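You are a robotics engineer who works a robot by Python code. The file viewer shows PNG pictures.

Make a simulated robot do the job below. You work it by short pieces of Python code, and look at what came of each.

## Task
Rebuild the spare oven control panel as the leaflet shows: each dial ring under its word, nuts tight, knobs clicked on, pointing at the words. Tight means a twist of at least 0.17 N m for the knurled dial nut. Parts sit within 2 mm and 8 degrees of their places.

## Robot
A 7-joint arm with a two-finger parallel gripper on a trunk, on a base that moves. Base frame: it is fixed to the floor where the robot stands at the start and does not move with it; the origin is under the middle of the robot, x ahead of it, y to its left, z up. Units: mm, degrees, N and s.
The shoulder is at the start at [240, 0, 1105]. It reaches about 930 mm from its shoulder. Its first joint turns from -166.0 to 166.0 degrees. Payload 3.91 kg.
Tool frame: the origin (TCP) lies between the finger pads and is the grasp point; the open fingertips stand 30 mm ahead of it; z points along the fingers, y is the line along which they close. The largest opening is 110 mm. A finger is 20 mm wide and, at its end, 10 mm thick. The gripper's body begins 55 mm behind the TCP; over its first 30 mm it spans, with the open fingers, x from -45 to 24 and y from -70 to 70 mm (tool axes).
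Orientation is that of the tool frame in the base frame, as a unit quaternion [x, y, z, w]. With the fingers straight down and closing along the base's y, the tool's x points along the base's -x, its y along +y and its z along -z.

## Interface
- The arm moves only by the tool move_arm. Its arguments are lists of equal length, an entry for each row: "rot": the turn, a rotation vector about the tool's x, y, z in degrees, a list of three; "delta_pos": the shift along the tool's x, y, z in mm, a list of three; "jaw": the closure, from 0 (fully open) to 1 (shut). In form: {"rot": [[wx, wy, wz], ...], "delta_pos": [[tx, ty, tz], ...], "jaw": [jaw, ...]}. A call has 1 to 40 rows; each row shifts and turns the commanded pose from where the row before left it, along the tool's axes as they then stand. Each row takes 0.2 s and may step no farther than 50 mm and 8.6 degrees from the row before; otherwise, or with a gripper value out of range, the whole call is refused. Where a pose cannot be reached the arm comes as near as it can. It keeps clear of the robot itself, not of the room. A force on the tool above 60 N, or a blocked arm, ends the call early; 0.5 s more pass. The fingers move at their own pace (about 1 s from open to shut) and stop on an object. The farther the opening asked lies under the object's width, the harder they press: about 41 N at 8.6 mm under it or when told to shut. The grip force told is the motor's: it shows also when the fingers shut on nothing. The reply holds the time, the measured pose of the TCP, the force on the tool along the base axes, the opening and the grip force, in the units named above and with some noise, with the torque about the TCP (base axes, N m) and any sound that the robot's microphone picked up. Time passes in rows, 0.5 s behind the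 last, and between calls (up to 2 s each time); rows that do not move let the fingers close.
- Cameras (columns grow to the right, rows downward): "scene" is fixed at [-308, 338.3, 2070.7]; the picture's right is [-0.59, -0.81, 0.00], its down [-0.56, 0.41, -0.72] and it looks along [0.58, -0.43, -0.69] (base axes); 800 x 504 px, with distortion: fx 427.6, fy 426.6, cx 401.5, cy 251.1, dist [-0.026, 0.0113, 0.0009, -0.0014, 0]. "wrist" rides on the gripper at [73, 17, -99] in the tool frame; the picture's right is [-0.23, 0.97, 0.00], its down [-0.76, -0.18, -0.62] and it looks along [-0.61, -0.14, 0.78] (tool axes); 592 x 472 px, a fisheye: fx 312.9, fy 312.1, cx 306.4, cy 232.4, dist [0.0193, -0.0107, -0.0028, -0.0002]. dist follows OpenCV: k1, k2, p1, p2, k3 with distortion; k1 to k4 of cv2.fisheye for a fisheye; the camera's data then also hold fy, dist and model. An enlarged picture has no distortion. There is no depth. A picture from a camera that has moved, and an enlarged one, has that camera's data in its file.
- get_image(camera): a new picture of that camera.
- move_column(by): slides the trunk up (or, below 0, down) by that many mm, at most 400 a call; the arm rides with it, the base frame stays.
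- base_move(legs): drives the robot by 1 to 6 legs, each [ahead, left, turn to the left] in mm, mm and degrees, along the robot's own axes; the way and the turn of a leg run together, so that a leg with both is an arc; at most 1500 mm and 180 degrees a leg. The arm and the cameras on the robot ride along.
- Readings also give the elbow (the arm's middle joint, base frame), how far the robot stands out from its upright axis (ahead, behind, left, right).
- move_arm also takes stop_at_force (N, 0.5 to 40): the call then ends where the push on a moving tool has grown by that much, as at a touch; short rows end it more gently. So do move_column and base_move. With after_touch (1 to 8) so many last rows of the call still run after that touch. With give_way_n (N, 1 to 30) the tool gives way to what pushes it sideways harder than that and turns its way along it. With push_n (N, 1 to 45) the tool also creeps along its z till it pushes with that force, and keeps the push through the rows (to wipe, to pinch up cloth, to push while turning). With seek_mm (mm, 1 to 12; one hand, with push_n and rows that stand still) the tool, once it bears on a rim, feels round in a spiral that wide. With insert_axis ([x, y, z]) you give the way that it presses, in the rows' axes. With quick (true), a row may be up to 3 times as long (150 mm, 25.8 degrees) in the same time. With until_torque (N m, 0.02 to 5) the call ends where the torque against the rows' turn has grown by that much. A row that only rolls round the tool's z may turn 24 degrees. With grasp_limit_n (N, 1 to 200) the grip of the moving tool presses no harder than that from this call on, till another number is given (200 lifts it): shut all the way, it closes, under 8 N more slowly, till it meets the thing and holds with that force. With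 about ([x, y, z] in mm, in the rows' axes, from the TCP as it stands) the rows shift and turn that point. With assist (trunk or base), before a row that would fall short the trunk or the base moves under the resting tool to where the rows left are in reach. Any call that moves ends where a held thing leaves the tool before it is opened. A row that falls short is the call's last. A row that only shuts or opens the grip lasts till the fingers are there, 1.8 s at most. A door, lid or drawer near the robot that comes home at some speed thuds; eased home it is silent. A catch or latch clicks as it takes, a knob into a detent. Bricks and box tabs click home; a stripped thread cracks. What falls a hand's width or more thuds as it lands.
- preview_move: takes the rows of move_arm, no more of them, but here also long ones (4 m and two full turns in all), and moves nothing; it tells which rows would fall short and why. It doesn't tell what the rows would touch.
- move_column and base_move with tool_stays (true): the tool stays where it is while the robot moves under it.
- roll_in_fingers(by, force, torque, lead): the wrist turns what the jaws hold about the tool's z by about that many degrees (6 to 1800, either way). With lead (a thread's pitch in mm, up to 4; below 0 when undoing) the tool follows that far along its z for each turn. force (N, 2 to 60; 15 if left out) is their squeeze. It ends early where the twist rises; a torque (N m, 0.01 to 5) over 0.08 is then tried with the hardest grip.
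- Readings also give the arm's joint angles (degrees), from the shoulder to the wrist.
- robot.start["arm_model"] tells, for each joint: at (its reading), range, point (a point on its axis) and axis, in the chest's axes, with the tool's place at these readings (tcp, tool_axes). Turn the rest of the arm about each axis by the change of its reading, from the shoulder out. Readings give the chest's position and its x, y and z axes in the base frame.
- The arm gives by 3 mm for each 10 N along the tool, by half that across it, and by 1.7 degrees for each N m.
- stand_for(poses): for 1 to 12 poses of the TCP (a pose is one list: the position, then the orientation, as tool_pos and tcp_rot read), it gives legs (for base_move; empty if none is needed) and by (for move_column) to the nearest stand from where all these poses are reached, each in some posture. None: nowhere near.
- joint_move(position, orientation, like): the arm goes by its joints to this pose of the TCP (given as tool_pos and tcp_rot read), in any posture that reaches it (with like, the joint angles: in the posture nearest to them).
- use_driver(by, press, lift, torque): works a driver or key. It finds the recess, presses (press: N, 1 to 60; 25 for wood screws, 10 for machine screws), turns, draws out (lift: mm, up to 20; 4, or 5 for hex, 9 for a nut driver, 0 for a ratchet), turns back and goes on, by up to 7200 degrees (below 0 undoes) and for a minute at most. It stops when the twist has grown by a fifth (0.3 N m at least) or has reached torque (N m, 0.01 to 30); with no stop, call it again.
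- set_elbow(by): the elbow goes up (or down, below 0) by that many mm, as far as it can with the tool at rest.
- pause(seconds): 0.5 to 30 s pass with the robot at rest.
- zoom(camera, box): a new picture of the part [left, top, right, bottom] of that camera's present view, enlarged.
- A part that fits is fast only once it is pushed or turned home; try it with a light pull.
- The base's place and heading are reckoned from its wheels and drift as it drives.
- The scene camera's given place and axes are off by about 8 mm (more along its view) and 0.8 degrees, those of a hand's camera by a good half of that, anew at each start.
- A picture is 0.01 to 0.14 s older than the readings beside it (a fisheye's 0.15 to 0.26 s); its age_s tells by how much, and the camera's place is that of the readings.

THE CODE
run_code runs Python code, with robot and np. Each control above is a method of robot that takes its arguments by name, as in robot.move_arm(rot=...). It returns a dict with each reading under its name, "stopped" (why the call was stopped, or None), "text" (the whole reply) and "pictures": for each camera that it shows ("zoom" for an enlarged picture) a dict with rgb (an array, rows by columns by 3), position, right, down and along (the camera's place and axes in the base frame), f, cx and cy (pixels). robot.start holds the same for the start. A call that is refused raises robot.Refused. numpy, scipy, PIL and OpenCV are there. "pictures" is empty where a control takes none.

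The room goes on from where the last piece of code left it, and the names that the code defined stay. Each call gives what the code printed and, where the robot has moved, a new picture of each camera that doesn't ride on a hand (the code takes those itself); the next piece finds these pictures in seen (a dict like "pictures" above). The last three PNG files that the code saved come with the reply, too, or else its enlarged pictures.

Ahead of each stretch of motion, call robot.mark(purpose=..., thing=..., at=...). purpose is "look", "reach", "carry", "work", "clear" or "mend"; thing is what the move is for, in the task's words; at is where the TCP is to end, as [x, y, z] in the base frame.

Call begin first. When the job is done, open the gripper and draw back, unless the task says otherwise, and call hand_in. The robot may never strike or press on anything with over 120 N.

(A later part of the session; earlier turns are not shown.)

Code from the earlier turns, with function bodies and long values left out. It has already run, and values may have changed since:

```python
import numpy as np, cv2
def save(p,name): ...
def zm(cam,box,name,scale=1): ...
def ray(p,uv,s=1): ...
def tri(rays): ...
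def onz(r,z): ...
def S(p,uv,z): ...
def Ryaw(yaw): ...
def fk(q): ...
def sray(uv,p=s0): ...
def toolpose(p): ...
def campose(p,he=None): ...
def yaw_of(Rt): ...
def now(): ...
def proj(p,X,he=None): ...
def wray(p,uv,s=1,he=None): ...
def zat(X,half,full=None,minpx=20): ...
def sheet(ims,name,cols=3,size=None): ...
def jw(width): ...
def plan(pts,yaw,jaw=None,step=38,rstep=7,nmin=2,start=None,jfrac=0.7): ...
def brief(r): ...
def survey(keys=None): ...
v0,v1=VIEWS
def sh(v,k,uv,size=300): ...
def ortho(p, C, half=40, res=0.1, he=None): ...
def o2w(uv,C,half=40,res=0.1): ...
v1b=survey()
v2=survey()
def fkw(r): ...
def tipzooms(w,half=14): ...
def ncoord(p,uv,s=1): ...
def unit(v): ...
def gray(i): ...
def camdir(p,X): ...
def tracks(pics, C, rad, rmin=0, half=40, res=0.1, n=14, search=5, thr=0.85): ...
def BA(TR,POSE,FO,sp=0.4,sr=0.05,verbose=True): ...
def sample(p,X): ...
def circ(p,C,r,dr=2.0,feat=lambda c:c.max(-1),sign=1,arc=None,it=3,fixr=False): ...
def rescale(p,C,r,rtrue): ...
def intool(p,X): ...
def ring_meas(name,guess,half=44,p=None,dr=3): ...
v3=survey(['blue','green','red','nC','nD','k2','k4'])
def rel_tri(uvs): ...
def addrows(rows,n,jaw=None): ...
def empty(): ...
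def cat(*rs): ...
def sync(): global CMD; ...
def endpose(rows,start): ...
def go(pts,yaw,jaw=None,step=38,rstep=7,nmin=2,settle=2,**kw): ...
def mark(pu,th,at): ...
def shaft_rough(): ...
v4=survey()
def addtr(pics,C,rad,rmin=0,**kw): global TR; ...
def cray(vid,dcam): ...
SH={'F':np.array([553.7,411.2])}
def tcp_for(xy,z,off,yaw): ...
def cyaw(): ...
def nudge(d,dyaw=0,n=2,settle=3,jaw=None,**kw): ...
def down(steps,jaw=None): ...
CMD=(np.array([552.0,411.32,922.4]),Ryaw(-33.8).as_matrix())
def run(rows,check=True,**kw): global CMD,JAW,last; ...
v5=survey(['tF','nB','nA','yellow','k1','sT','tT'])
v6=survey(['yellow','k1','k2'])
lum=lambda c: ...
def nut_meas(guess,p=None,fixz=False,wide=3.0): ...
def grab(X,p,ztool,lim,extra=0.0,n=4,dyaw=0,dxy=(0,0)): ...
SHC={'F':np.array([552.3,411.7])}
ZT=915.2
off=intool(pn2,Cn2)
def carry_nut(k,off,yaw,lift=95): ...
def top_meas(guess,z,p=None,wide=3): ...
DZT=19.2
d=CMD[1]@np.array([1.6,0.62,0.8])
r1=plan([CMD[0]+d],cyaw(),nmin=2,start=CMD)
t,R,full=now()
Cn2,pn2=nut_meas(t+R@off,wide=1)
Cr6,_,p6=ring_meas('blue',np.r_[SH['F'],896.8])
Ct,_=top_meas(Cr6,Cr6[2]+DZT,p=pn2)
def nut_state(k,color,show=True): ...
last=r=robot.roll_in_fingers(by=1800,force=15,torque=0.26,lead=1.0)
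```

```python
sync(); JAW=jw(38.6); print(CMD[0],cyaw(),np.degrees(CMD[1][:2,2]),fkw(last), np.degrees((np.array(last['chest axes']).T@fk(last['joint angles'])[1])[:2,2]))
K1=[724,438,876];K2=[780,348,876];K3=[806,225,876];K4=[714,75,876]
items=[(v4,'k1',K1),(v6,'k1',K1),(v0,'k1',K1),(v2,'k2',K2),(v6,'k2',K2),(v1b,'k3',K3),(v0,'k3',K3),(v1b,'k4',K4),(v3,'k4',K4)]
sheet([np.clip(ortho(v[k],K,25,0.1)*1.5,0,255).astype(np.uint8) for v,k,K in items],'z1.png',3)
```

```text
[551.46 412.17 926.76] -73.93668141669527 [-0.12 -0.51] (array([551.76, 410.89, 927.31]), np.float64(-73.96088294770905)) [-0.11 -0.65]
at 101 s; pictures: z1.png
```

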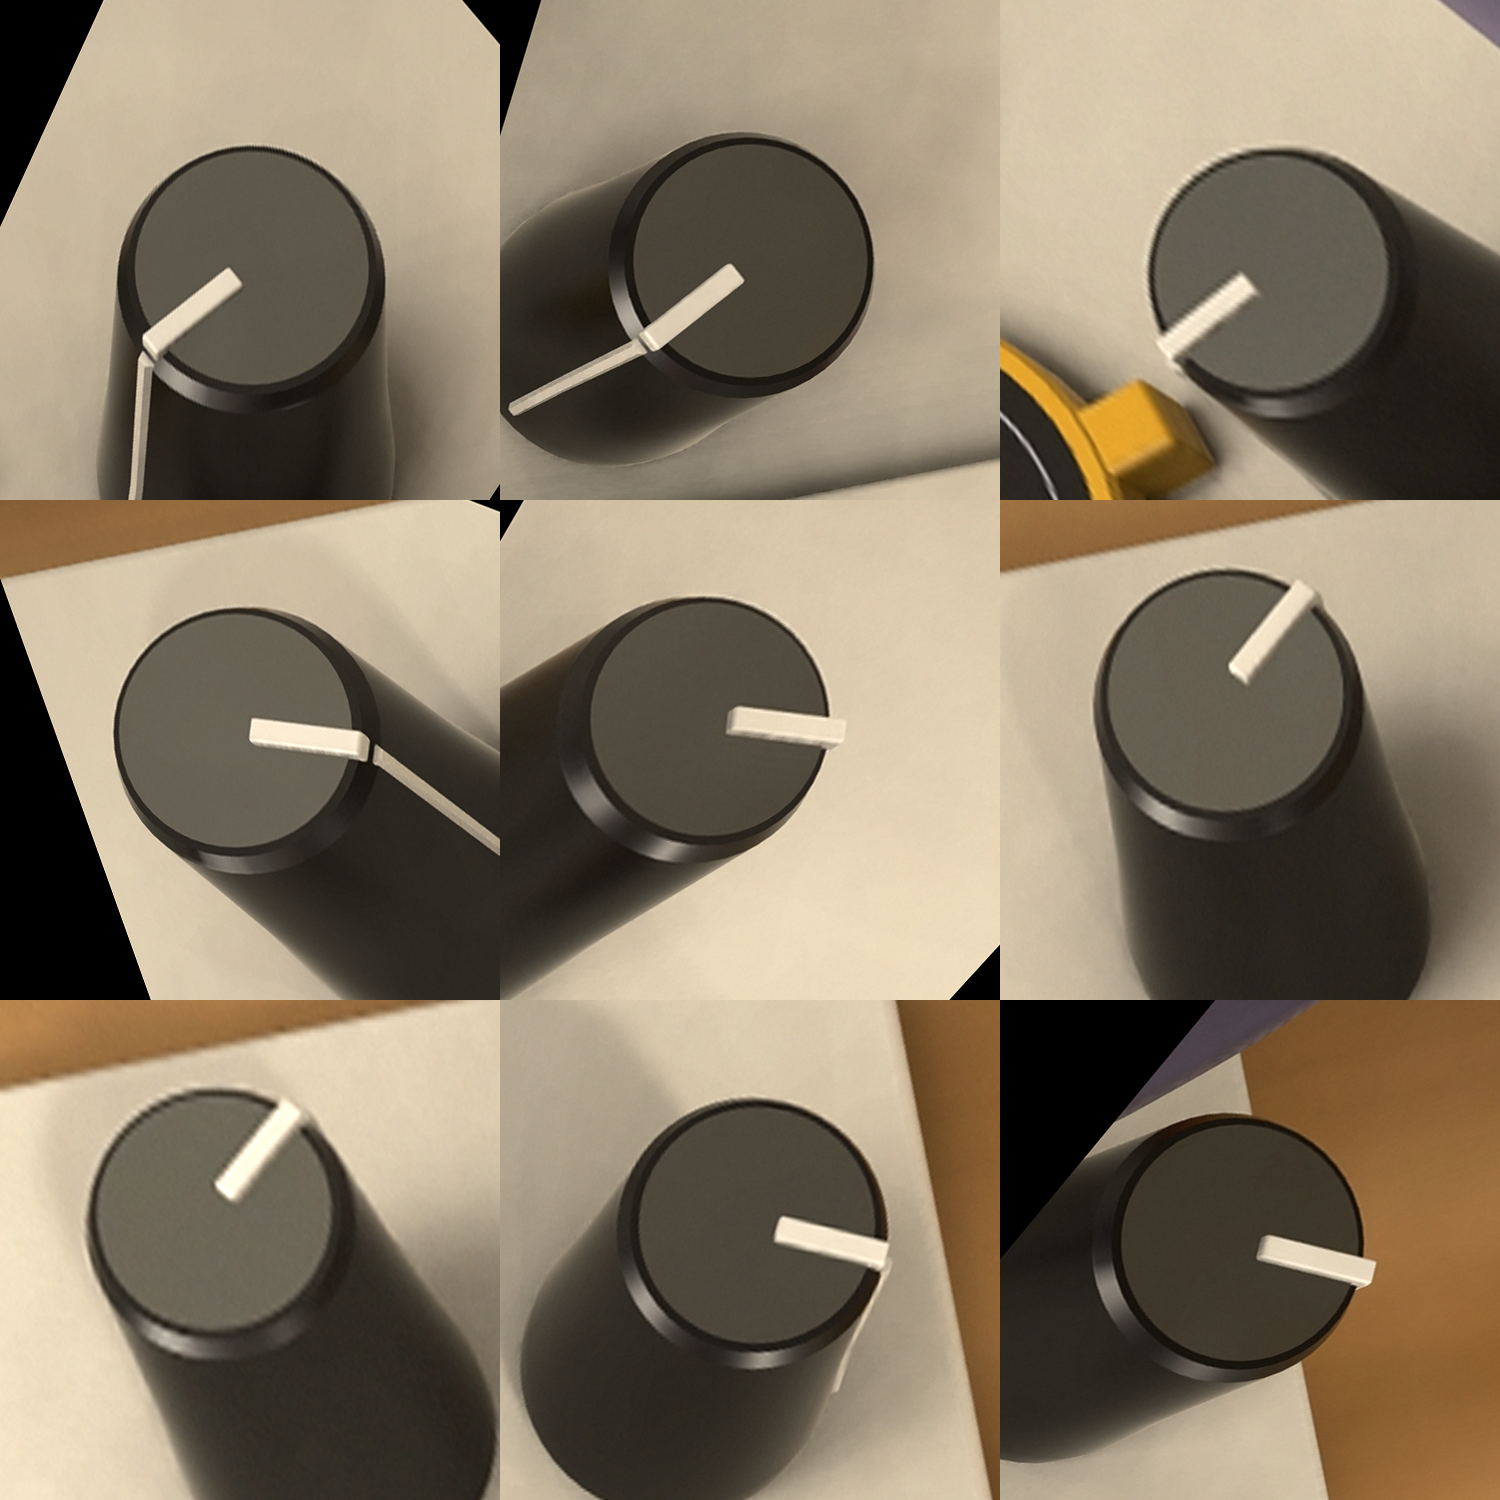

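```python
nv=np.array([-np.sin(np.radians(11.2)),np.cos(np.radians(11.2)),0]); nu=np.array([nv[1],-nv[0],0])
b_=onz(sray((160,351)),846); o,d=sray((104,279)); tp=o+d*((b_-o)@nv)/(d@nv); print('leaflet',b_,b_@nu,tp,tp@nu)
KN={1:np.array([722.5,437.5,876]),2:np.array([782,350.6,876]),3:np.array([810.5,228,876]),4:np.array([716,75,876])}
CMD=(np.array([551.6,411.7,927.6]),CMD[1])
def clear(thing,w,h=35):
    mark('clear',thing,CMD[0]+[0,0,h])
    pre=addrows(empty(),1,jw(w)) if abs(jw(w)-JAW)>0.08 else empty()
    return run(cat(pre,plan([CMD[0]+[0,0,h]],cyaw(),jw(w),start=CMD)))
def reach(thing,X,yaw,w,hover,zg,up=30):
    mark('reach',thing,X+[0,0,zg]); c=CMD[0]; tg=X+[0,0,hover]
    zt=max(c[2]+up,tg[2]+55)
    r1=plan([np.r_[c[:2]+(tg[:2]-c[:2])*(0.1 if up<50 else 0),c[2]+up],np.r_[tg[:2],zt],tg+[0,0,10]],yaw,jw(w),step=36,start=CMD); r2=plan([tg],yaw,jw(w),start=endpose(r1,CMD))
    return run(addrows(cat(r1,r2),3))
assert tp@nu-b_@nu>60
clear('knurled dial nut',44)
r=reach('knob',KN[2],-97,52,40,7)
pk=zat(KN[2]-[0,0,8],26); sheet([np.clip(ortho(pk,KN[2],30,0.075)*1.5,0,255).astype(np.uint8)],'z1.png'); v7=survey(['red','green','k1','k3','yellow']); save(v7['full'],'w.png')
```

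```text
leaflet [813.03 518.11 846.  ] 898.1854050833734 [1246.45  603.93  877.12] 1340.0105766660079
stop: None | cam-tool [552.77 411.13 964.85] yaw -73.95 tilt [ 0.13 -0.18] | read [551.8, 411.5, 965.6] F [-0.1, -0.1, 0.3] T [0.0, 0.02, -0.02] w 44.3 0.0 q [36.9, 109.4, -89.7, 123.4, -73.7, 79.9, -9.4]
    joints allow a turn about the tool's z of : [180.0, -160.0]
   clock 101.4 cmd [551.6 411.7 962.6] act-cmd [ 1.17 -0.57  2.25]
stop: None | cam-tool [784.76 349.6  914.54] yaw -97.12 tilt [-0.01  0.13] | read [782.7, 350.5, 914.5] F [-0.1, 0.4, 0.6] T [-0.02, 0.03, 0.0] w 52.6 0.1 q [35.3, 101.1, -99.9, 85.8, -78.0, 81.1, -22.8]
    mean force : [-0.18, -0.16, -0.23]
    joints allow a turn about the tool's z of : [200.0, -150.0]
   clock 104.3 cmd [782.  350.6 916. ] act-cmd [ 2.76 -1.   -1.46]
at 104 s; pictures: scene, z1.png, w.png
```

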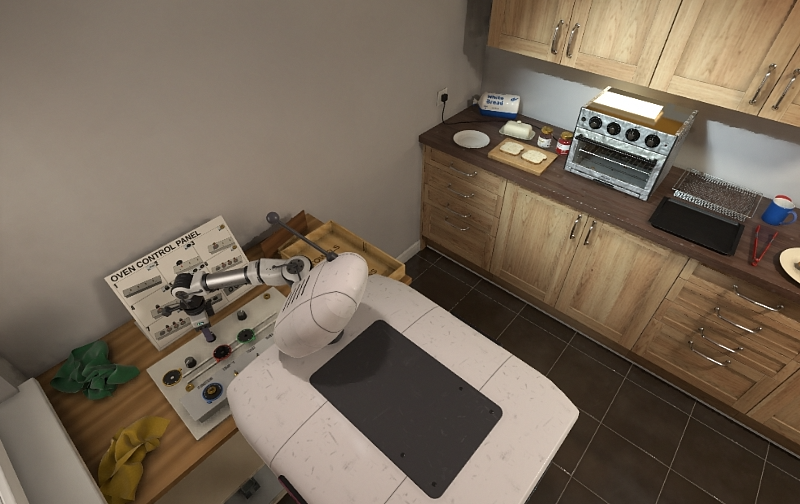

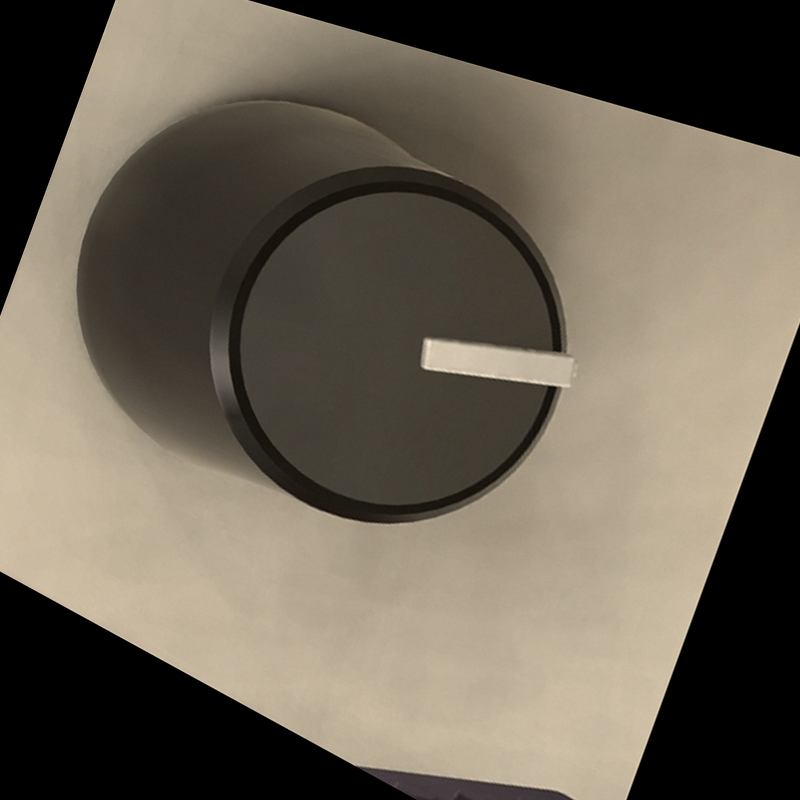

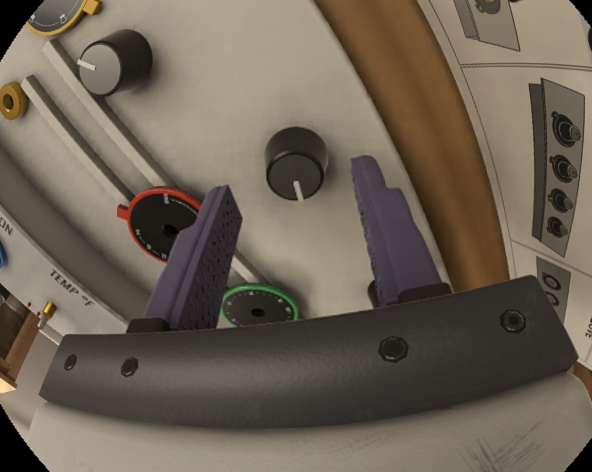

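```python
def fray(p,uv):
    K=np.array([[p['f'],0,p['cx']],[0,p['fy'],p['cy']],[0,0,1]]); n=cv2.fisheye.undistortPoints(np.array([[uv]],float),K,np.array(p['dist']))[0,0]
    o,R=campose(p); return o,unit(R@np.r_[n,1])
f7=v7['full']
b_=onz(fray(f7,(497,238)),846); print(b_,b_@nu)
for uv in ((512,243),(575,271)):
    o,d=fray(f7,uv); tp=o+d*((b_-o)@nv)/(d@nv); print(tp,tp@nu)
RK=11.75
def knob_meas(guess,p=None,fixz=False,wide=4.5,verbose=True):
    p=p or zat(np.array(guess)-[0,0,6],24); guess=np.array(guess,float)
    a=np.radians(np.arange(0,360,6)); cs=np.c_[np.cos(a),np.sin(a),0*a]
    g=np.arange(-wide,wide+.01,0.2); G=np.array([[x,y,0] for x in g for y in g])+guess
    d=lum(sample(p,G[:,None]+cs*(RK-0.4)))-lum(sample(p,G[:,None]+cs*(RK+0.3))); C=G[np.argmax(np.nanmean(np.clip(d,-.3,0.3),1))]
    C,r_,q=circ(p,C,RK,0.6,feat=lambda c:c.sum(-1),sign=-1,it=2)
    if not fixz: C=rescale(p,C,r_,RK)
    O=ortho(p,C+[0,0,0.5],13,0.05).astype(float).sum(-1); n=O.shape[0]; yy,xx=np.mgrid[:n,:n]; X=-(yy-(n-1)/2)*0.05;Y=-(xx-(n-1)/2)*0.05; rr=np.hypot(X,Y)
    m=(rr<11)&(O>(np.median(O[rr<11])+np.percentile(O[rr<11],98.5))/2)
    ang=np.arctan2(Y[m].mean(),X[m].mean())
    for i in range(2):
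        u=X*np.cos(ang)+Y*np.sin(ang); v=-X*np.sin(ang)+Y*np.cos(ang); mm=m&(u>3.2)&(u<10.3)&(abs(v)<2.5); ang+=np.arctan(np.polyfit(u[mm],v[mm],1)[0])
    ang=np.degrees(ang)
    if verbose: print('knob',C,'r %.3f q %.2f'%(r_,q),'tool',intool(p,C),'pointer %.2f'%ang,'rel %.2f'%(ang-yaw_of(toolpose(p)[1])))
    return C,ang,p
rs=[]
for vid,p in ((2,v2['k2']),(3,v3['k2']),(6,v6['k2'])):
    C,a,_=knob_meas(KN[2],p,True); rs.append(cray(vid,camdir(p,C)))
print(tri(rs)); rs=[]
for vid,p in ((4,v4['k1']),(5,v5['k1']),(6,v6['k1']),(0,v0['k1'])):
    C,a,_=knob_meas(KN[1],p,True); rs.append(cray(vid,camdir(p,C)))
print(tri(rs))
Ck,a,_=knob_meas(KN[2],pk,True)
_=ring_meas('red',[695,338,864.5],p=v7['red'])
for z in (850.5,852):
  C,r_,q=circ(pk,np.r_[Ck[:2],z],17,2,feat=lambda c:c.sum(-1),sign=1,arc=(0,140)); print(C,r_,q)
```

```text
[901.92 243.5  846.  ] 932.0369806626918
[909.46 244.99 856.55] 939.7281513325771
[936.5  250.34 901.68] 967.2905992567831
Traceback (most recent call last):
  File "code45", line 26, in <module>
    for vid,p in ((2,v2['k2']),(3,v3['k2']),(6,v6['k2'])):
                                  ~~^^^^^^
KeyError: 'k2'
at 104 s; pictures: none, as the robot has not moved
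```

```python
rs=[]
for vid,p in ((2,v2['k2']),(6,v6['k2'])):
    C,a,_=knob_meas(KN[2],p,True); rs.append(cray(vid,camdir(p,C)))
print(tri(rs)); rs=[]
for vid,p in ((4,v4['k1']),(5,v5['k1']),(6,v6['k1']),(0,v0['k1'])):
    C,a,_=knob_meas(KN[1],p,True); rs.append(cray(vid,camdir(p,C)))
print(tri(rs))
Ck,a,_=knob_meas(KN[2],pk,True)
_=ring_meas('red',[695,338,864.5],p=v7['red'])
for z in (850.5,852):
  C,r_,q=circ(pk,np.r_[Ck[:2],z],17,2,feat=lambda c:c.sum(-1),sign=1,arc=(0,140)); print(C,r_,q)
```

```text
knob [781.93 349.45 876.  ] r 11.658 q 0.98 tool [-34.6  197.44  66.89] pointer -97.18 rel -89.30
knob [783.06 352.24 876.  ] r 11.684 q 0.98 tool [   4.88 -161.56   24.44] pointer -98.15 rel -110.11
(array([783.76, 351.02, 875.14]), [0.07, 0.07])
knob [722.19 437.82 876.  ] r 11.682 q 0.98 tool [-82.04 126.12  92.16] pointer 128.53 rel 165.25
knob [718.44 437.84 876.  ] r 11.760 q 0.38 tool [-122.7   114.78   46.53] pointer 87.42 rel 121.33
knob [722.9  437.96 876.  ] r 11.675 q 0.99 tool [ 45.98 -65.24  23.99] pointer 128.39 rel 116.43
knob [721.68 435.86 876.  ] r 11.693 q 0.71 tool [-308.34  377.26  300.44] pointer 128.34 rel 116.85
(array([723.27, 437.12, 874.11]), [0.52, 1.24, 0.48, 0.48])
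knob [785.85 350.87 876.  ] r 11.721 q 1.00 tool [ 1.31  0.95 38.55] pointer -97.27 rel -0.15
red C [698.94 340.38 867.82] q 0.24 tool [-19.89 -83.99  46.72] tab 35.75 (w 39.9) rel 132.87
[785.48 350.2  850.5 ] 16.8128543297381 0.9212121212121213
[785.77 350.83 852.  ] 16.644435655321917 0.9226190476190477
at 104 s; pictures: none, as the robot has not moved
```

```python
RK=11.72
r=grab(Ck,pk,8.2,40,0,n=6)
t,R,full=now(); Ck2,ak,pk2=knob_meas(t+R@[0,0,8.2],wide=2); save(pk2,'z1.png')
```

```text
stop: None | cam-tool [783.02 351.7  886.29] yaw -97.09 tilt [-0.06  0.2 ] | read [784.1, 351.4, 887.4] F [-0.1, 0.0, 0.1] T [-0.01, 0.02, -0.01] w 32.2 41.0 q [34.8, 99.0, -101.7, 85.7, -79.8, 79.0, -22.5]
    mean force : [0.16, -0.23, -0.14]
    joints allow a turn about the tool's z of : [210.0, -150.0]
   clock 107.0 cmd [783.1  351.78 885.65] act-cmd [-0.08 -0.08  0.63]
knob [783.19 351.67 875.34] r 11.396 q 1.00 tool [-0.04  0.19 10.94] pointer -97.19 rel -0.10
at 107 s; pictures: scene, z1.png
```

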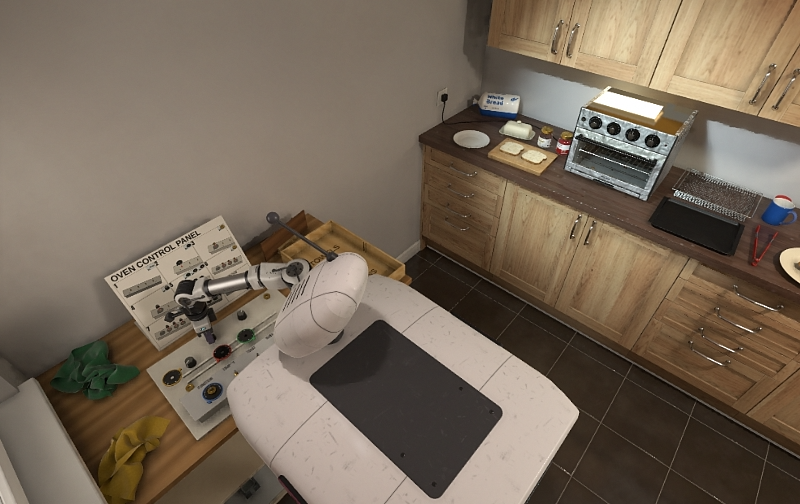

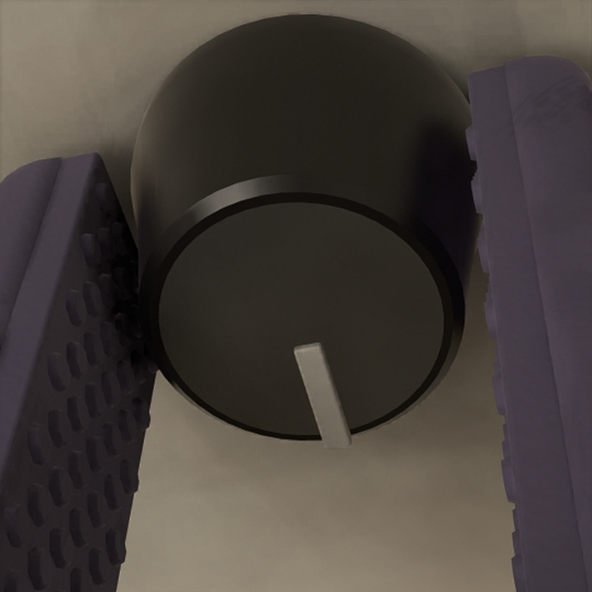

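```python
offk=intool(pk2,Ck2); rel=ak-yaw_of(toolpose(pk2)[1]); UP=11.15
SHC['F']=np.array([551.4,411.8])
def carry_knob(k,off,yaw,lift=100,zmid=1010):
    a=tcp_for(SHC[k],ZT+off[2]+24.2+14,off,yaw); b=tcp_for(SHC[k],ZT+off[2]+24.2+4,off,yaw); c=CMD[0]
    mark('carry','knob',b-[0,0,14])
    r1=plan([c+[0,0,lift],np.r_[(c[:2]+a[:2])/2,zmid],a+[0,0,30],a],yaw,step=32,start=CMD); r2=plan([b],yaw,nmin=4,start=endpose(r1,CMD))
    return run(addrows(cat(r1,r2),4))
r=carry_knob('F',offk,UP-rel)
def knob_state(k,color,off):
    t,R,full=now(); Ck2,ak,pk2=knob_meas(t+R@off,p=zat(t+R@(off+[0,0,10]),26),wide=2)
    ya=yaw_of(R)+180+15
    Cb_,r_,q=circ(pk2,Ck2-[0,0,24.2],16.68,1.5,feat=lambda c:c.sum(-1),sign=0,arc=(ya-55,ya+45),fixr=True); print('skirt',Cb_,q,'lean',(Cb_-Ck2)[:2])
    Cr6,_,p6=ring_meas(color,np.r_[SH[k],896.8])
    print('knob-ring',Ck2-Cr6); sheet([pk2,p6],'z1.png',2,800); return Ck2,Cr6,pk2
Ck2,Cr6,pk2=knob_state('F','blue',offk)
```

```text
stop: None | cam-tool [552.63 411.42 954.85] yaw 11.04 tilt [-0.04  0.01] | read [553.7, 412.2, 955.4] F [0.5, 0.3, -0.2] T [0.03, -0.02, 0.0] w 32.2 41.1 q [36.6, 101.3, -87.0, 123.5, -78.9, 86.3, -92.8]
    mean force : [-0.4, -0.19, -0.43]
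    joints allow a turn about the tool's z of : [270.0, -80.0]
   clock 112.5 cmd [551.4  411.6  954.34] act-cmd [ 1.24 -0.18  0.5 ]
knob [552.66 411.61 943.86] r 11.716 q 1.00 tool [-0.07  0.18 10.98] pointer 12.02 rel 0.98
skirt [552.87 411.55 919.66] 0.7262569832402235 lean [ 0.22 -0.05]
blue C [550.54 410.98 896.44] q 0.97 tool [ 2.1  -0.05 58.41] tab 148.60 (w 18.6) rel 137.56
knob-ring [ 2.12  0.62 47.42]
at 113 s; pictures: scene, z1.png
```

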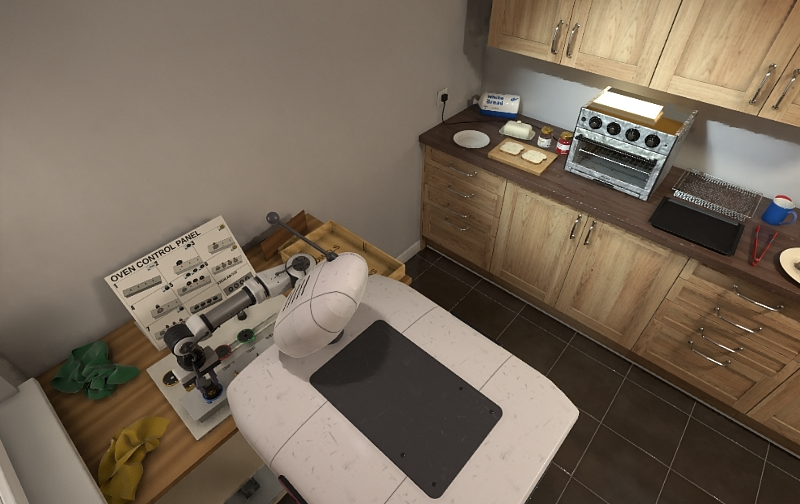

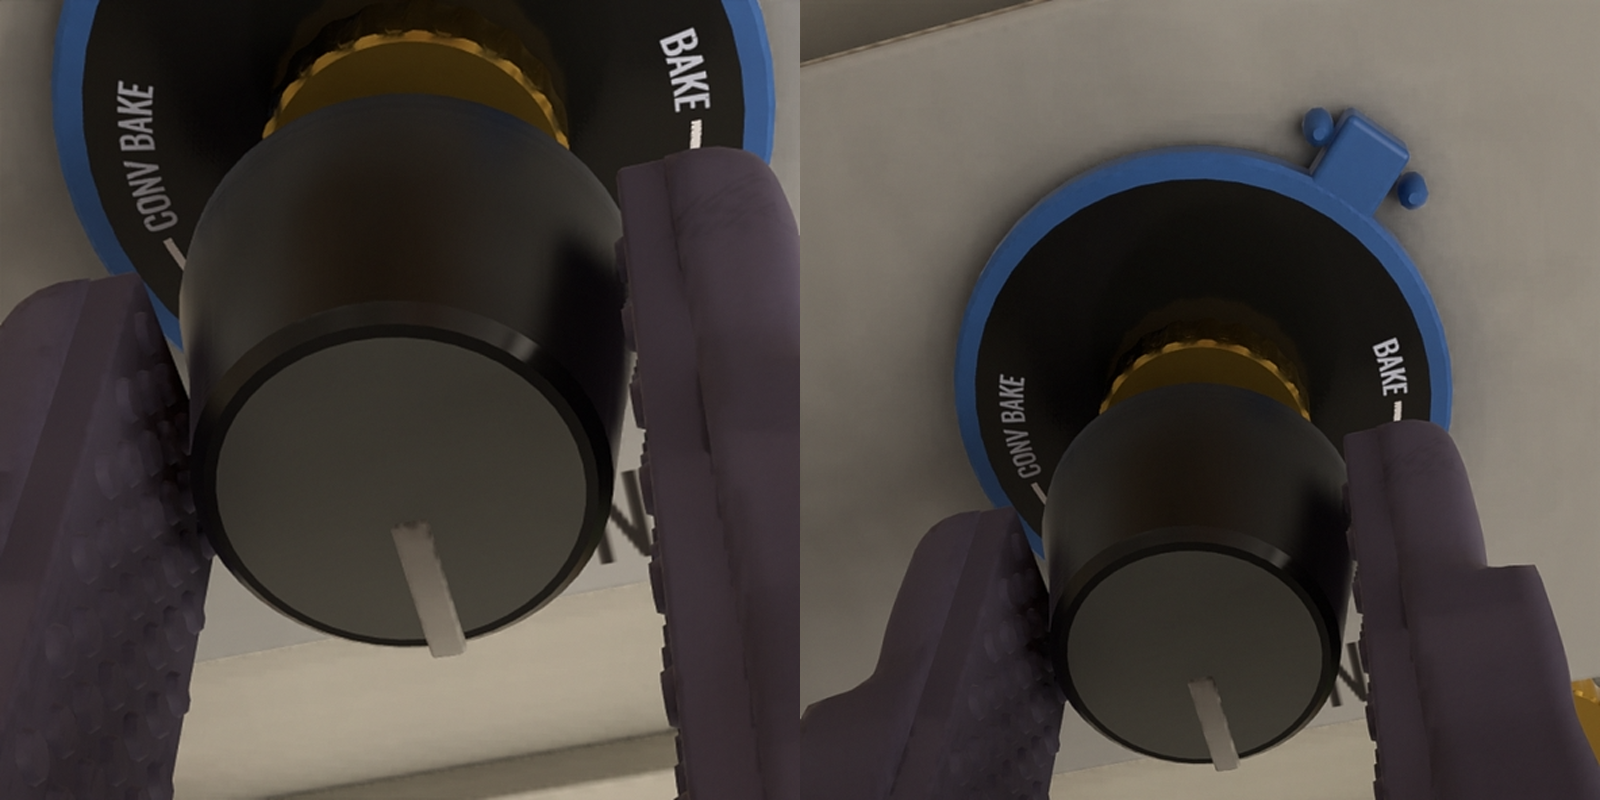

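```python
r1=plan([CMD[0]+[-1.85,-0.3,-1.5]],cyaw(),nmin=2,start=CMD)
r=run(cat(r1,down([0.8]*20)),stop_at_force=5)
Ck2,Cr6,pk2=knob_state('F','blue',offk)
```

```text
stop: stopped in row 19: the force on the tool changed by as much as was asked; the commanded pose now lies on the row's line, as far along as the tool got | cam-tool [551.51 410.87 942.66] yaw 11.07 tilt [ 0.12 -0.15] | read [551.8, 411.7, 942.0] F [3.1, -1.2, -0.6] T [-0.06, -0.07, 0.01] w 32.2 41.7 q [36.4, 100.6, -88.6, 124.2, -80.5, 85.4, -92.0]
    joints allow a turn about the tool's z of : [270.0, -80.0]
    stopped in row 19 : the force on the tool changed by as much as was asked; the commanded pose now lies on the row's line, as far along as the tool got
   clock 116.8 cmd [549.55 411.3  942.36] act-cmd [ 1.96 -0.44  0.3 ]
knob [551.48 411.03 931.79] r 11.729 q 1.00 tool [ 0.01  0.19 10.87] pointer 12.12 rel 1.06
skirt [551.8  410.93 907.59] 0.7777777777777778 lean [ 0.32 -0.1 ]
blue C [551.73 410.48 897.46] q 0.96 tool [-0.08 -0.29 45.2 ] tab 148.65 (w 18.5) rel 137.58
knob-ring [-0.25  0.55 34.33]
at 117 s; pictures: scene, z1.png
```

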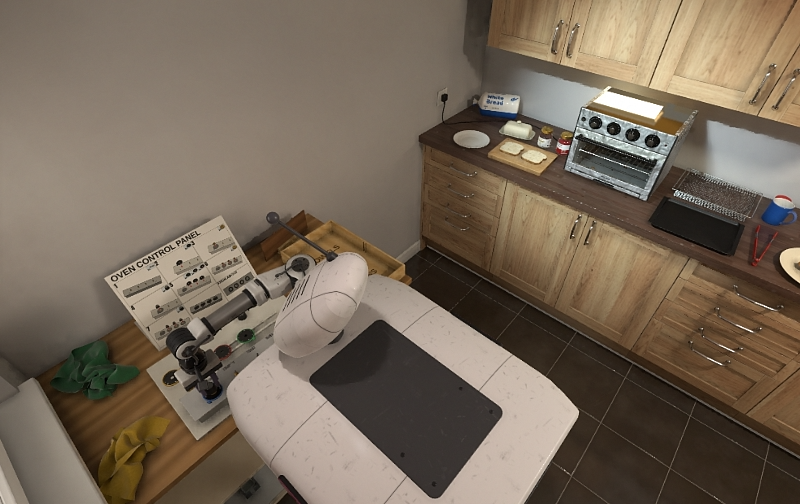

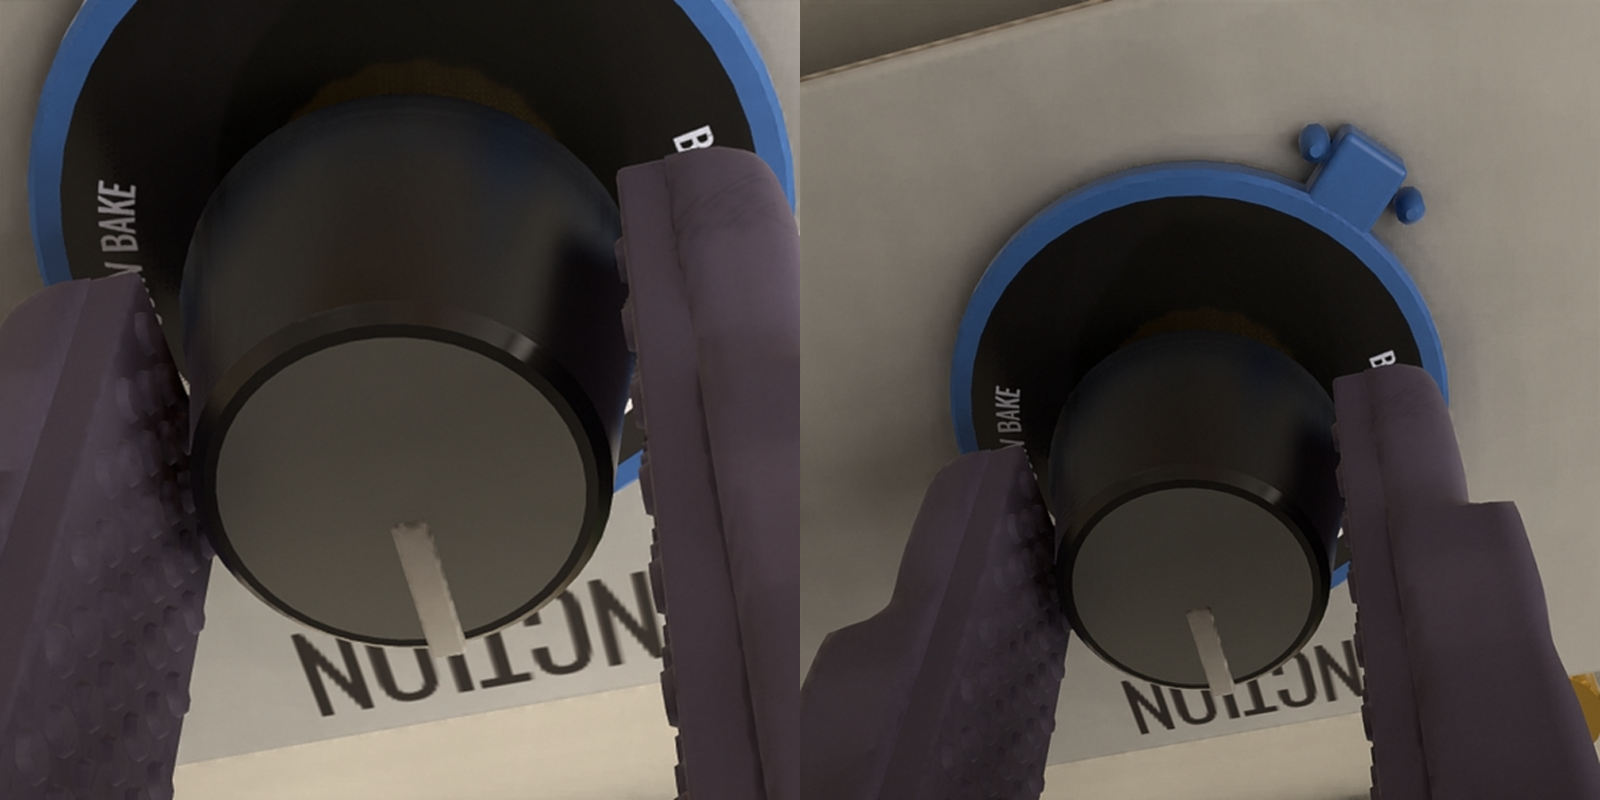

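```python
mark('work','knob',CMD[0]-[0,0,2])
r1=plan([CMD[0]+[0.6,-0.2,-0.8]],cyaw(),nmin=1,start=CMD)
r=run(cat(r1,down([0.9]*12)),stop_at_force=24); print(r['text'])
Ck2,Cr6,pk2=knob_state('F','blue',offk)
```

```text
stop: None | cam-tool [551.22 410.11 933.54] yaw 11.10 tilt [ 0.18 -0.1 ] | read [550.5, 410.5, 933.1] F [1.6, 1.0, 4.1] T [-0.08, -0.06, -0.01] w 32.2 41.1 q [36.3, 100.0, -89.7, 124.3, -81.7, 84.7, -92.0]
    joints allow a turn about the tool's z of : [270.0, -80.0]
    heard : snap
   clock 119.6 cmd [550.15 411.1  930.76] act-cmd [ 1.08 -0.99  2.78]
clock: 119.6
tool_pos: [550.5, 410.5, 933.1]
tcp_rot: [-0.097, 0.995, 0.0, 0.001]
force: [1.6, 1.0, 4.1]
ft_torque: [-0.08, -0.06, -0.01]
grip_width: 32.2
grip_force: 41.1
joint angles: [36.3, 100.0, -89.7, 124.3, -81.7, 84.7, -92.0]
elbow: [572.1, 49.6, 1168.2]
joints allow a turn about the tool's z of: [270.0, -80.0]
trunk travel left (down, up): [-619.0, 63.0]
robot x, y, heading: [1.0, 121.4, 11.6]
stands out: [641.0, 340.0, 340.0, 340.0]
chest position: [138.1, 147.8, 1103.8]
chest axes: [[0.9798, 0.1997, 0.0003], [-0.1997, 0.9798, 0.0002], [-0.0003, -0.0002, 1.0]]
heard: snap
knob [551.35 410.31 922.6 ] r 11.719 q 1.00 tool [-0.13  0.2  10.95] pointer 12.08 rel 0.98
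skirt [551.56 410.22 898.4 ] 0.7055555555555556 lean [ 0.21 -0.1 ]
blue C [551.23 409.99 896.42] q 0.62 tool [ 0.12 -0.03 37.13] tab 146.20 (w 23.4) rel 135.10
knob-ring [ 0.12  0.32 26.18]
at 120 s; pictures: scene, z1.png
```

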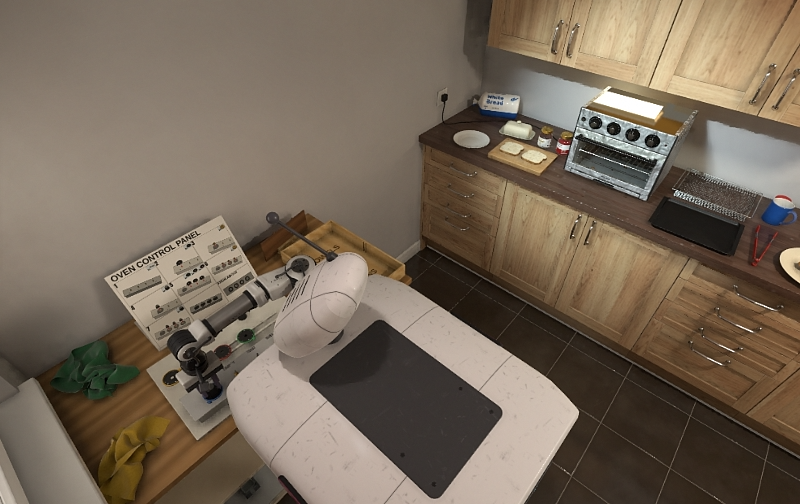

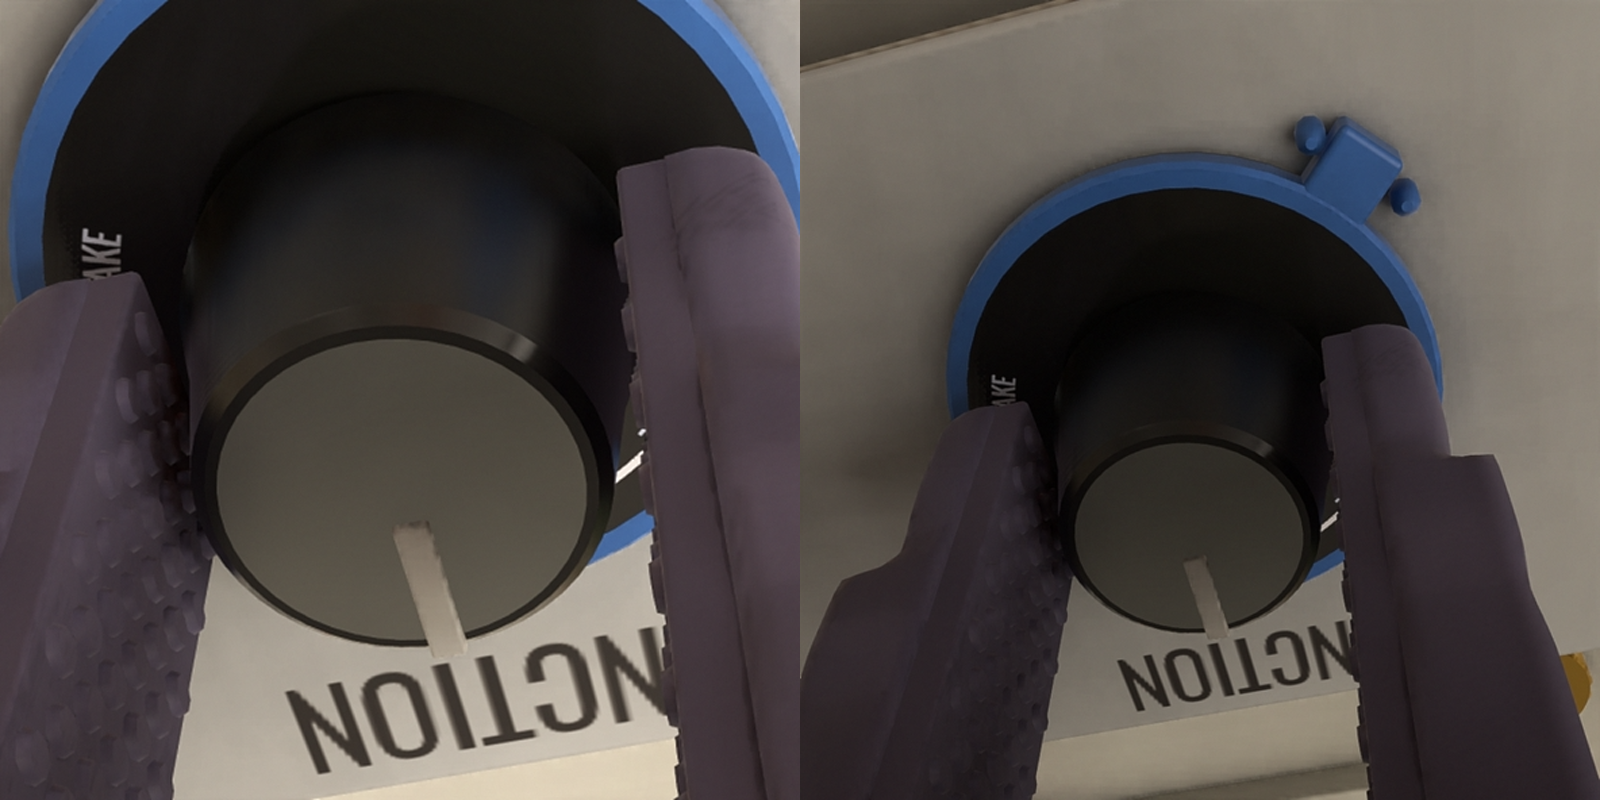

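```python
r=run(addrows(down([0.8]*2),2))
Ck2,Cr6,pk2=knob_state('F','blue',offk)
```

```text
stop: None | cam-tool [551.15 410.07 933.54] yaw 11.09 tilt [ 0.26 -0.05] | read [550.5, 410.5, 933.1] F [1.8, 1.3, 10.6] T [-0.09, -0.06, 0.07] w 32.2 40.6 q [36.4, 100.0, -89.8, 124.4, -81.8, 84.6, -91.9]
    mean force : [2.37, 1.31, 10.21]
    joints allow a turn about the tool's z of : [270.0, -80.0]
   clock 120.5 cmd [550.15 411.1  929.16] act-cmd [ 1.01 -1.03  4.38]
knob [551.3  410.29 922.62] r 11.722 q 1.00 tool [-0.14  0.21 10.93] pointer 12.26 rel 1.17
skirt [551.52 410.19 898.42] 0.6388888888888888 lean [ 0.22 -0.1 ]
blue C [551.1  409.92 896.62] q 0.59 tool [ 0.24 -0.07 36.92] tab 148.55 (w 18.5) rel 137.46
knob-ring [ 0.2   0.37 25.99]
at 121 s; pictures: scene, z1.png
```

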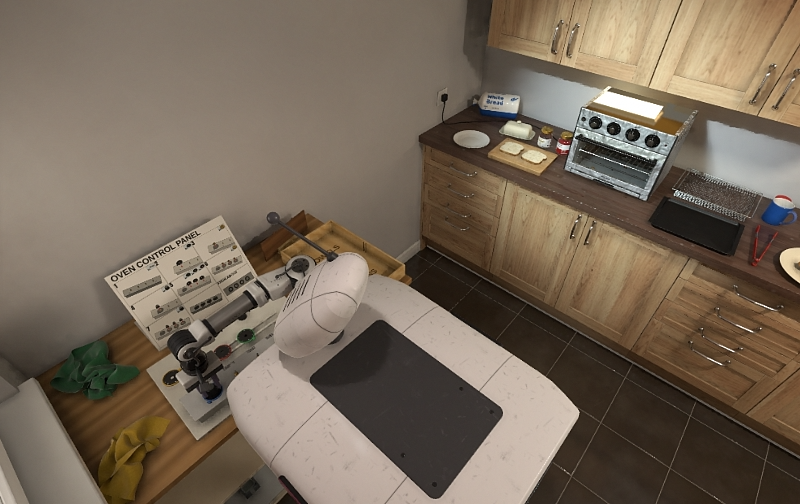

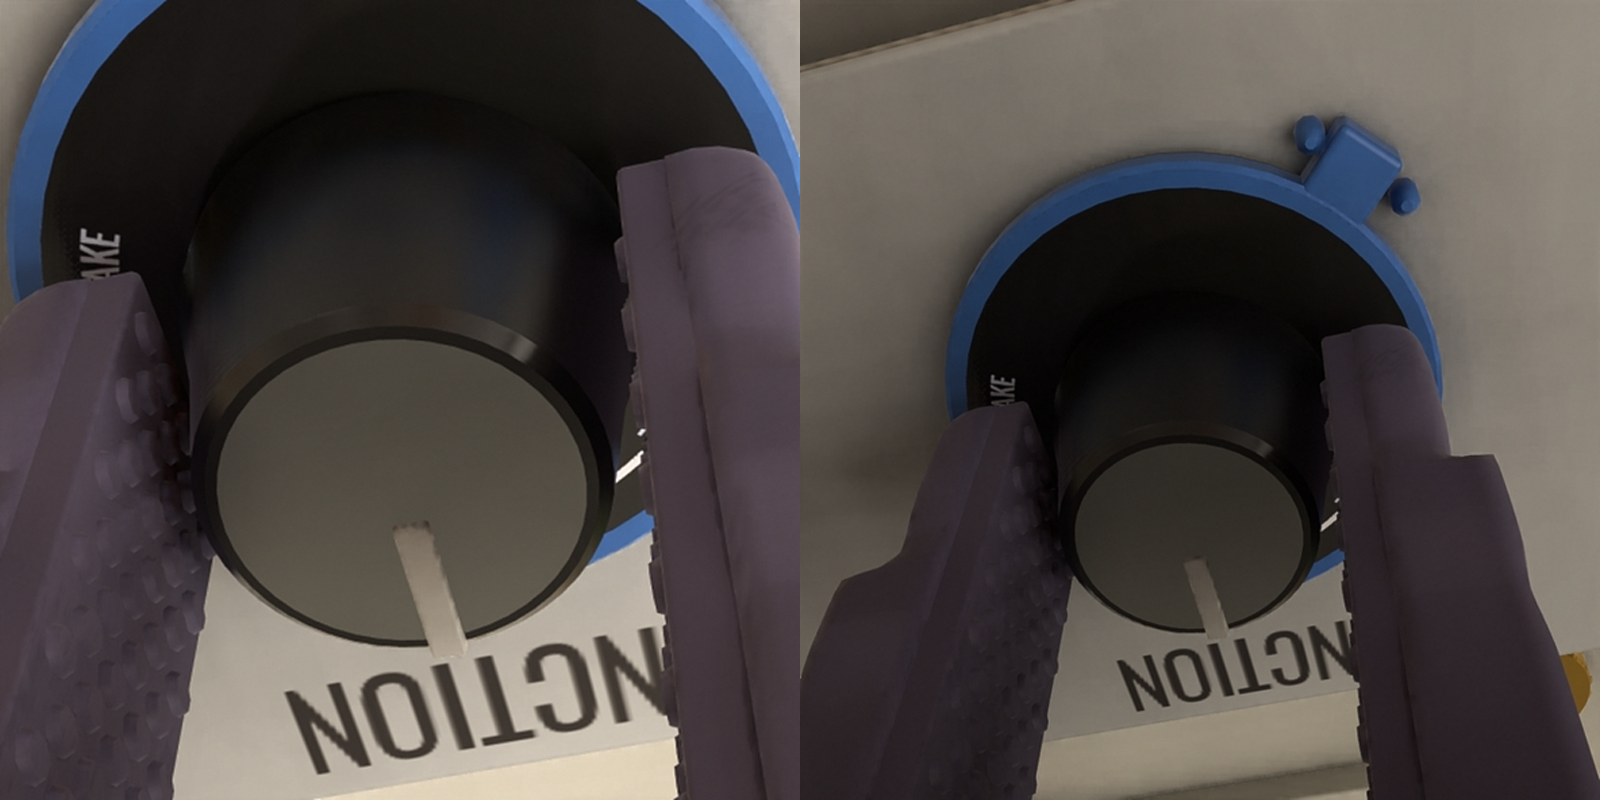

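```python
r=nudge([0.3,0.15,3.8],n=3,settle=3)
Ck2,Cr6,pk2=knob_state('F','blue',offk)
```

```text
stop: None | cam-tool [551.21 410.08 933.52] yaw 11.06 tilt [ 0.24 -0.14] | read [550.5, 410.5, 933.1] F [1.8, -2.0, 2.5] T [-0.04, -0.09, 0.01] w 32.2 41.0 q [36.3, 100.0, -89.7, 124.4, -81.7, 84.7, -91.8]
    mean force : [2.12, -1.56, 2.24]
    joints allow a turn about the tool's z of : [270.0, -80.0]
   clock 121.8 cmd [550.45 411.25 932.96] act-cmd [ 0.76 -1.18  0.55]
knob [551.38 410.27 922.57] r 11.720 q 1.00 tool [-0.16  0.2  10.94] pointer 12.14 rel 1.08
skirt [551.58 410.14 898.37] 0.6666666666666666 lean [ 0.2  -0.14]
blue C [551.1  409.88 896.76] q 0.6 tool [ 0.27 -0.05 36.75] tab 146.20 (w 23.4) rel 135.14
knob-ring [ 0.27  0.39 25.81]
at 122 s; pictures: scene, z1.png
```

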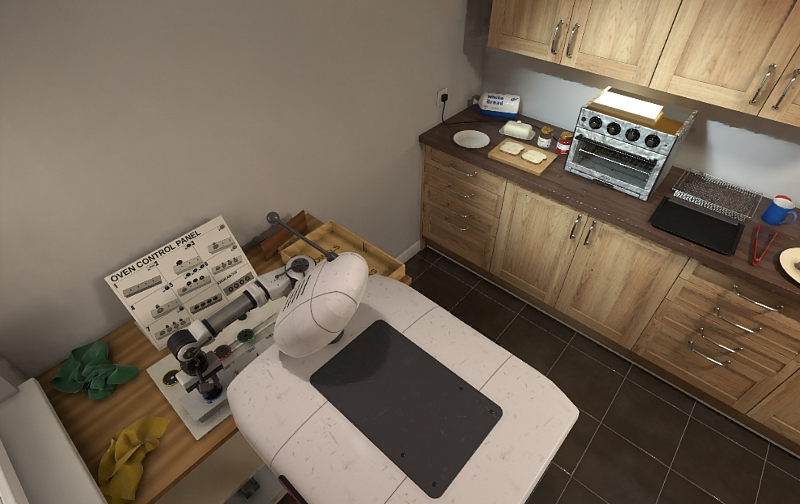

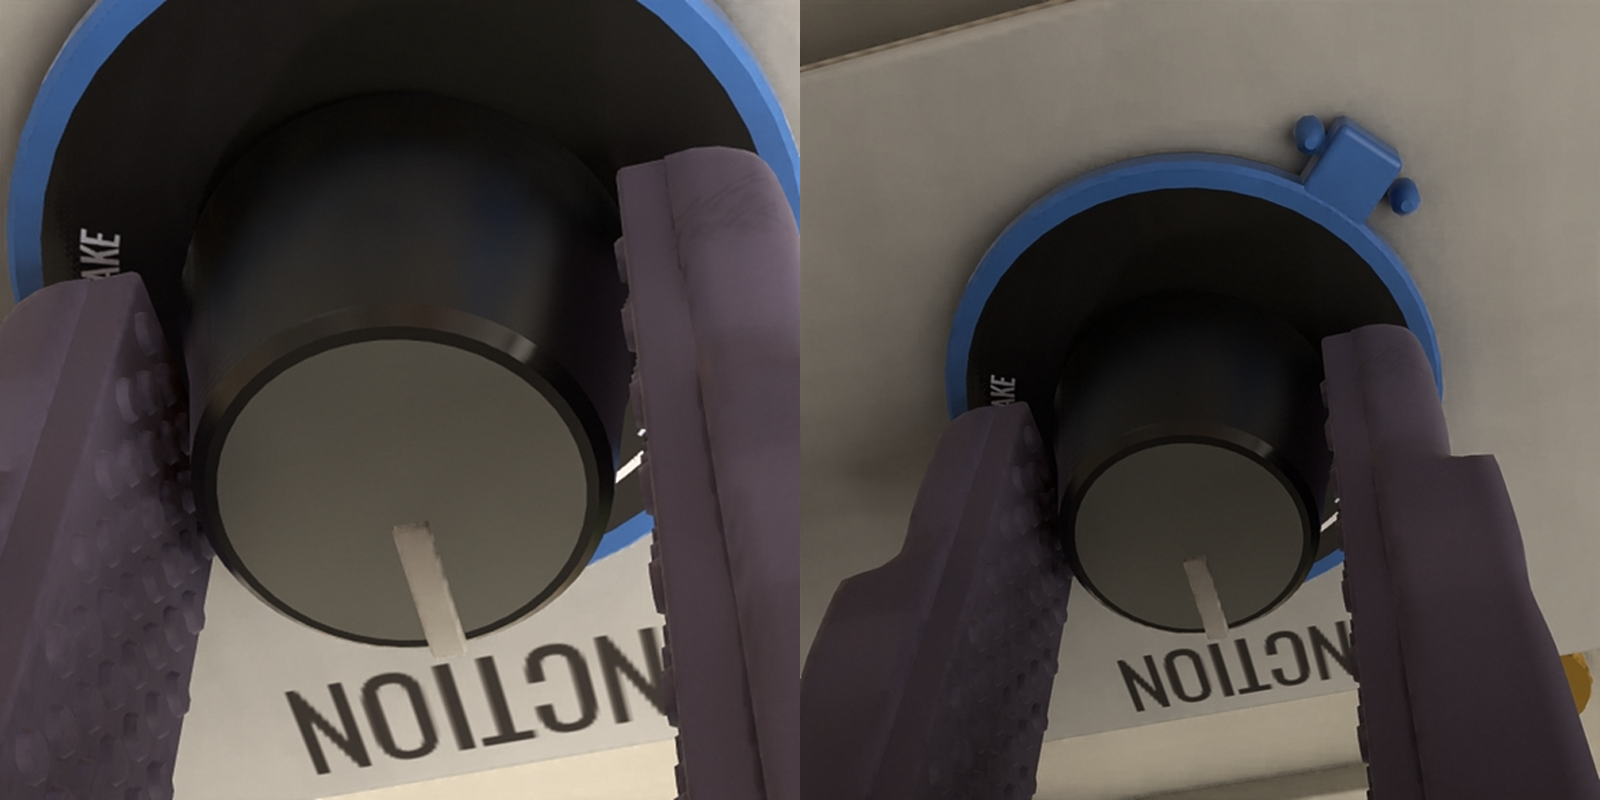

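```python
r=nudge([0.3,-0.1,2.2],n=2,settle=3)
Ck2,Cr6,pk2=knob_state('F','blue',offk)
```

```text
stop: None | cam-tool [551.15 410.07 933.56] yaw 11.09 tilt [ 0.2  -0.05] | read [550.5, 410.4, 933.1] F [1.7, 3.0, -2.9] T [-0.01, -0.12, 0.01] w 32.2 40.8 q [36.4, 100.0, -89.7, 124.5, -81.7, 84.6, -91.9]
    mean force : [2.16, 2.45, -2.54]
    joints allow a turn about the tool's z of : [270.0, -80.0]
   clock 122.9 cmd [550.75 411.15 935.16] act-cmd [ 0.4  -1.08 -1.6 ]
knob [551.31 410.3  922.6 ] r 11.717 q 1.00 tool [-0.17  0.21 10.96] pointer 12.04 rel 0.94
skirt [551.5 410.2 898.4] 0.6722222222222223 lean [ 0.19 -0.1 ]
blue C [551.03 409.94 896.75] q 0.62 tool [ 0.26 -0.05 36.81] tab 148.60 (w 18.6) rel 137.51
knob-ring [ 0.28  0.36 25.85]
at 123 s; pictures: scene, z1.png
```

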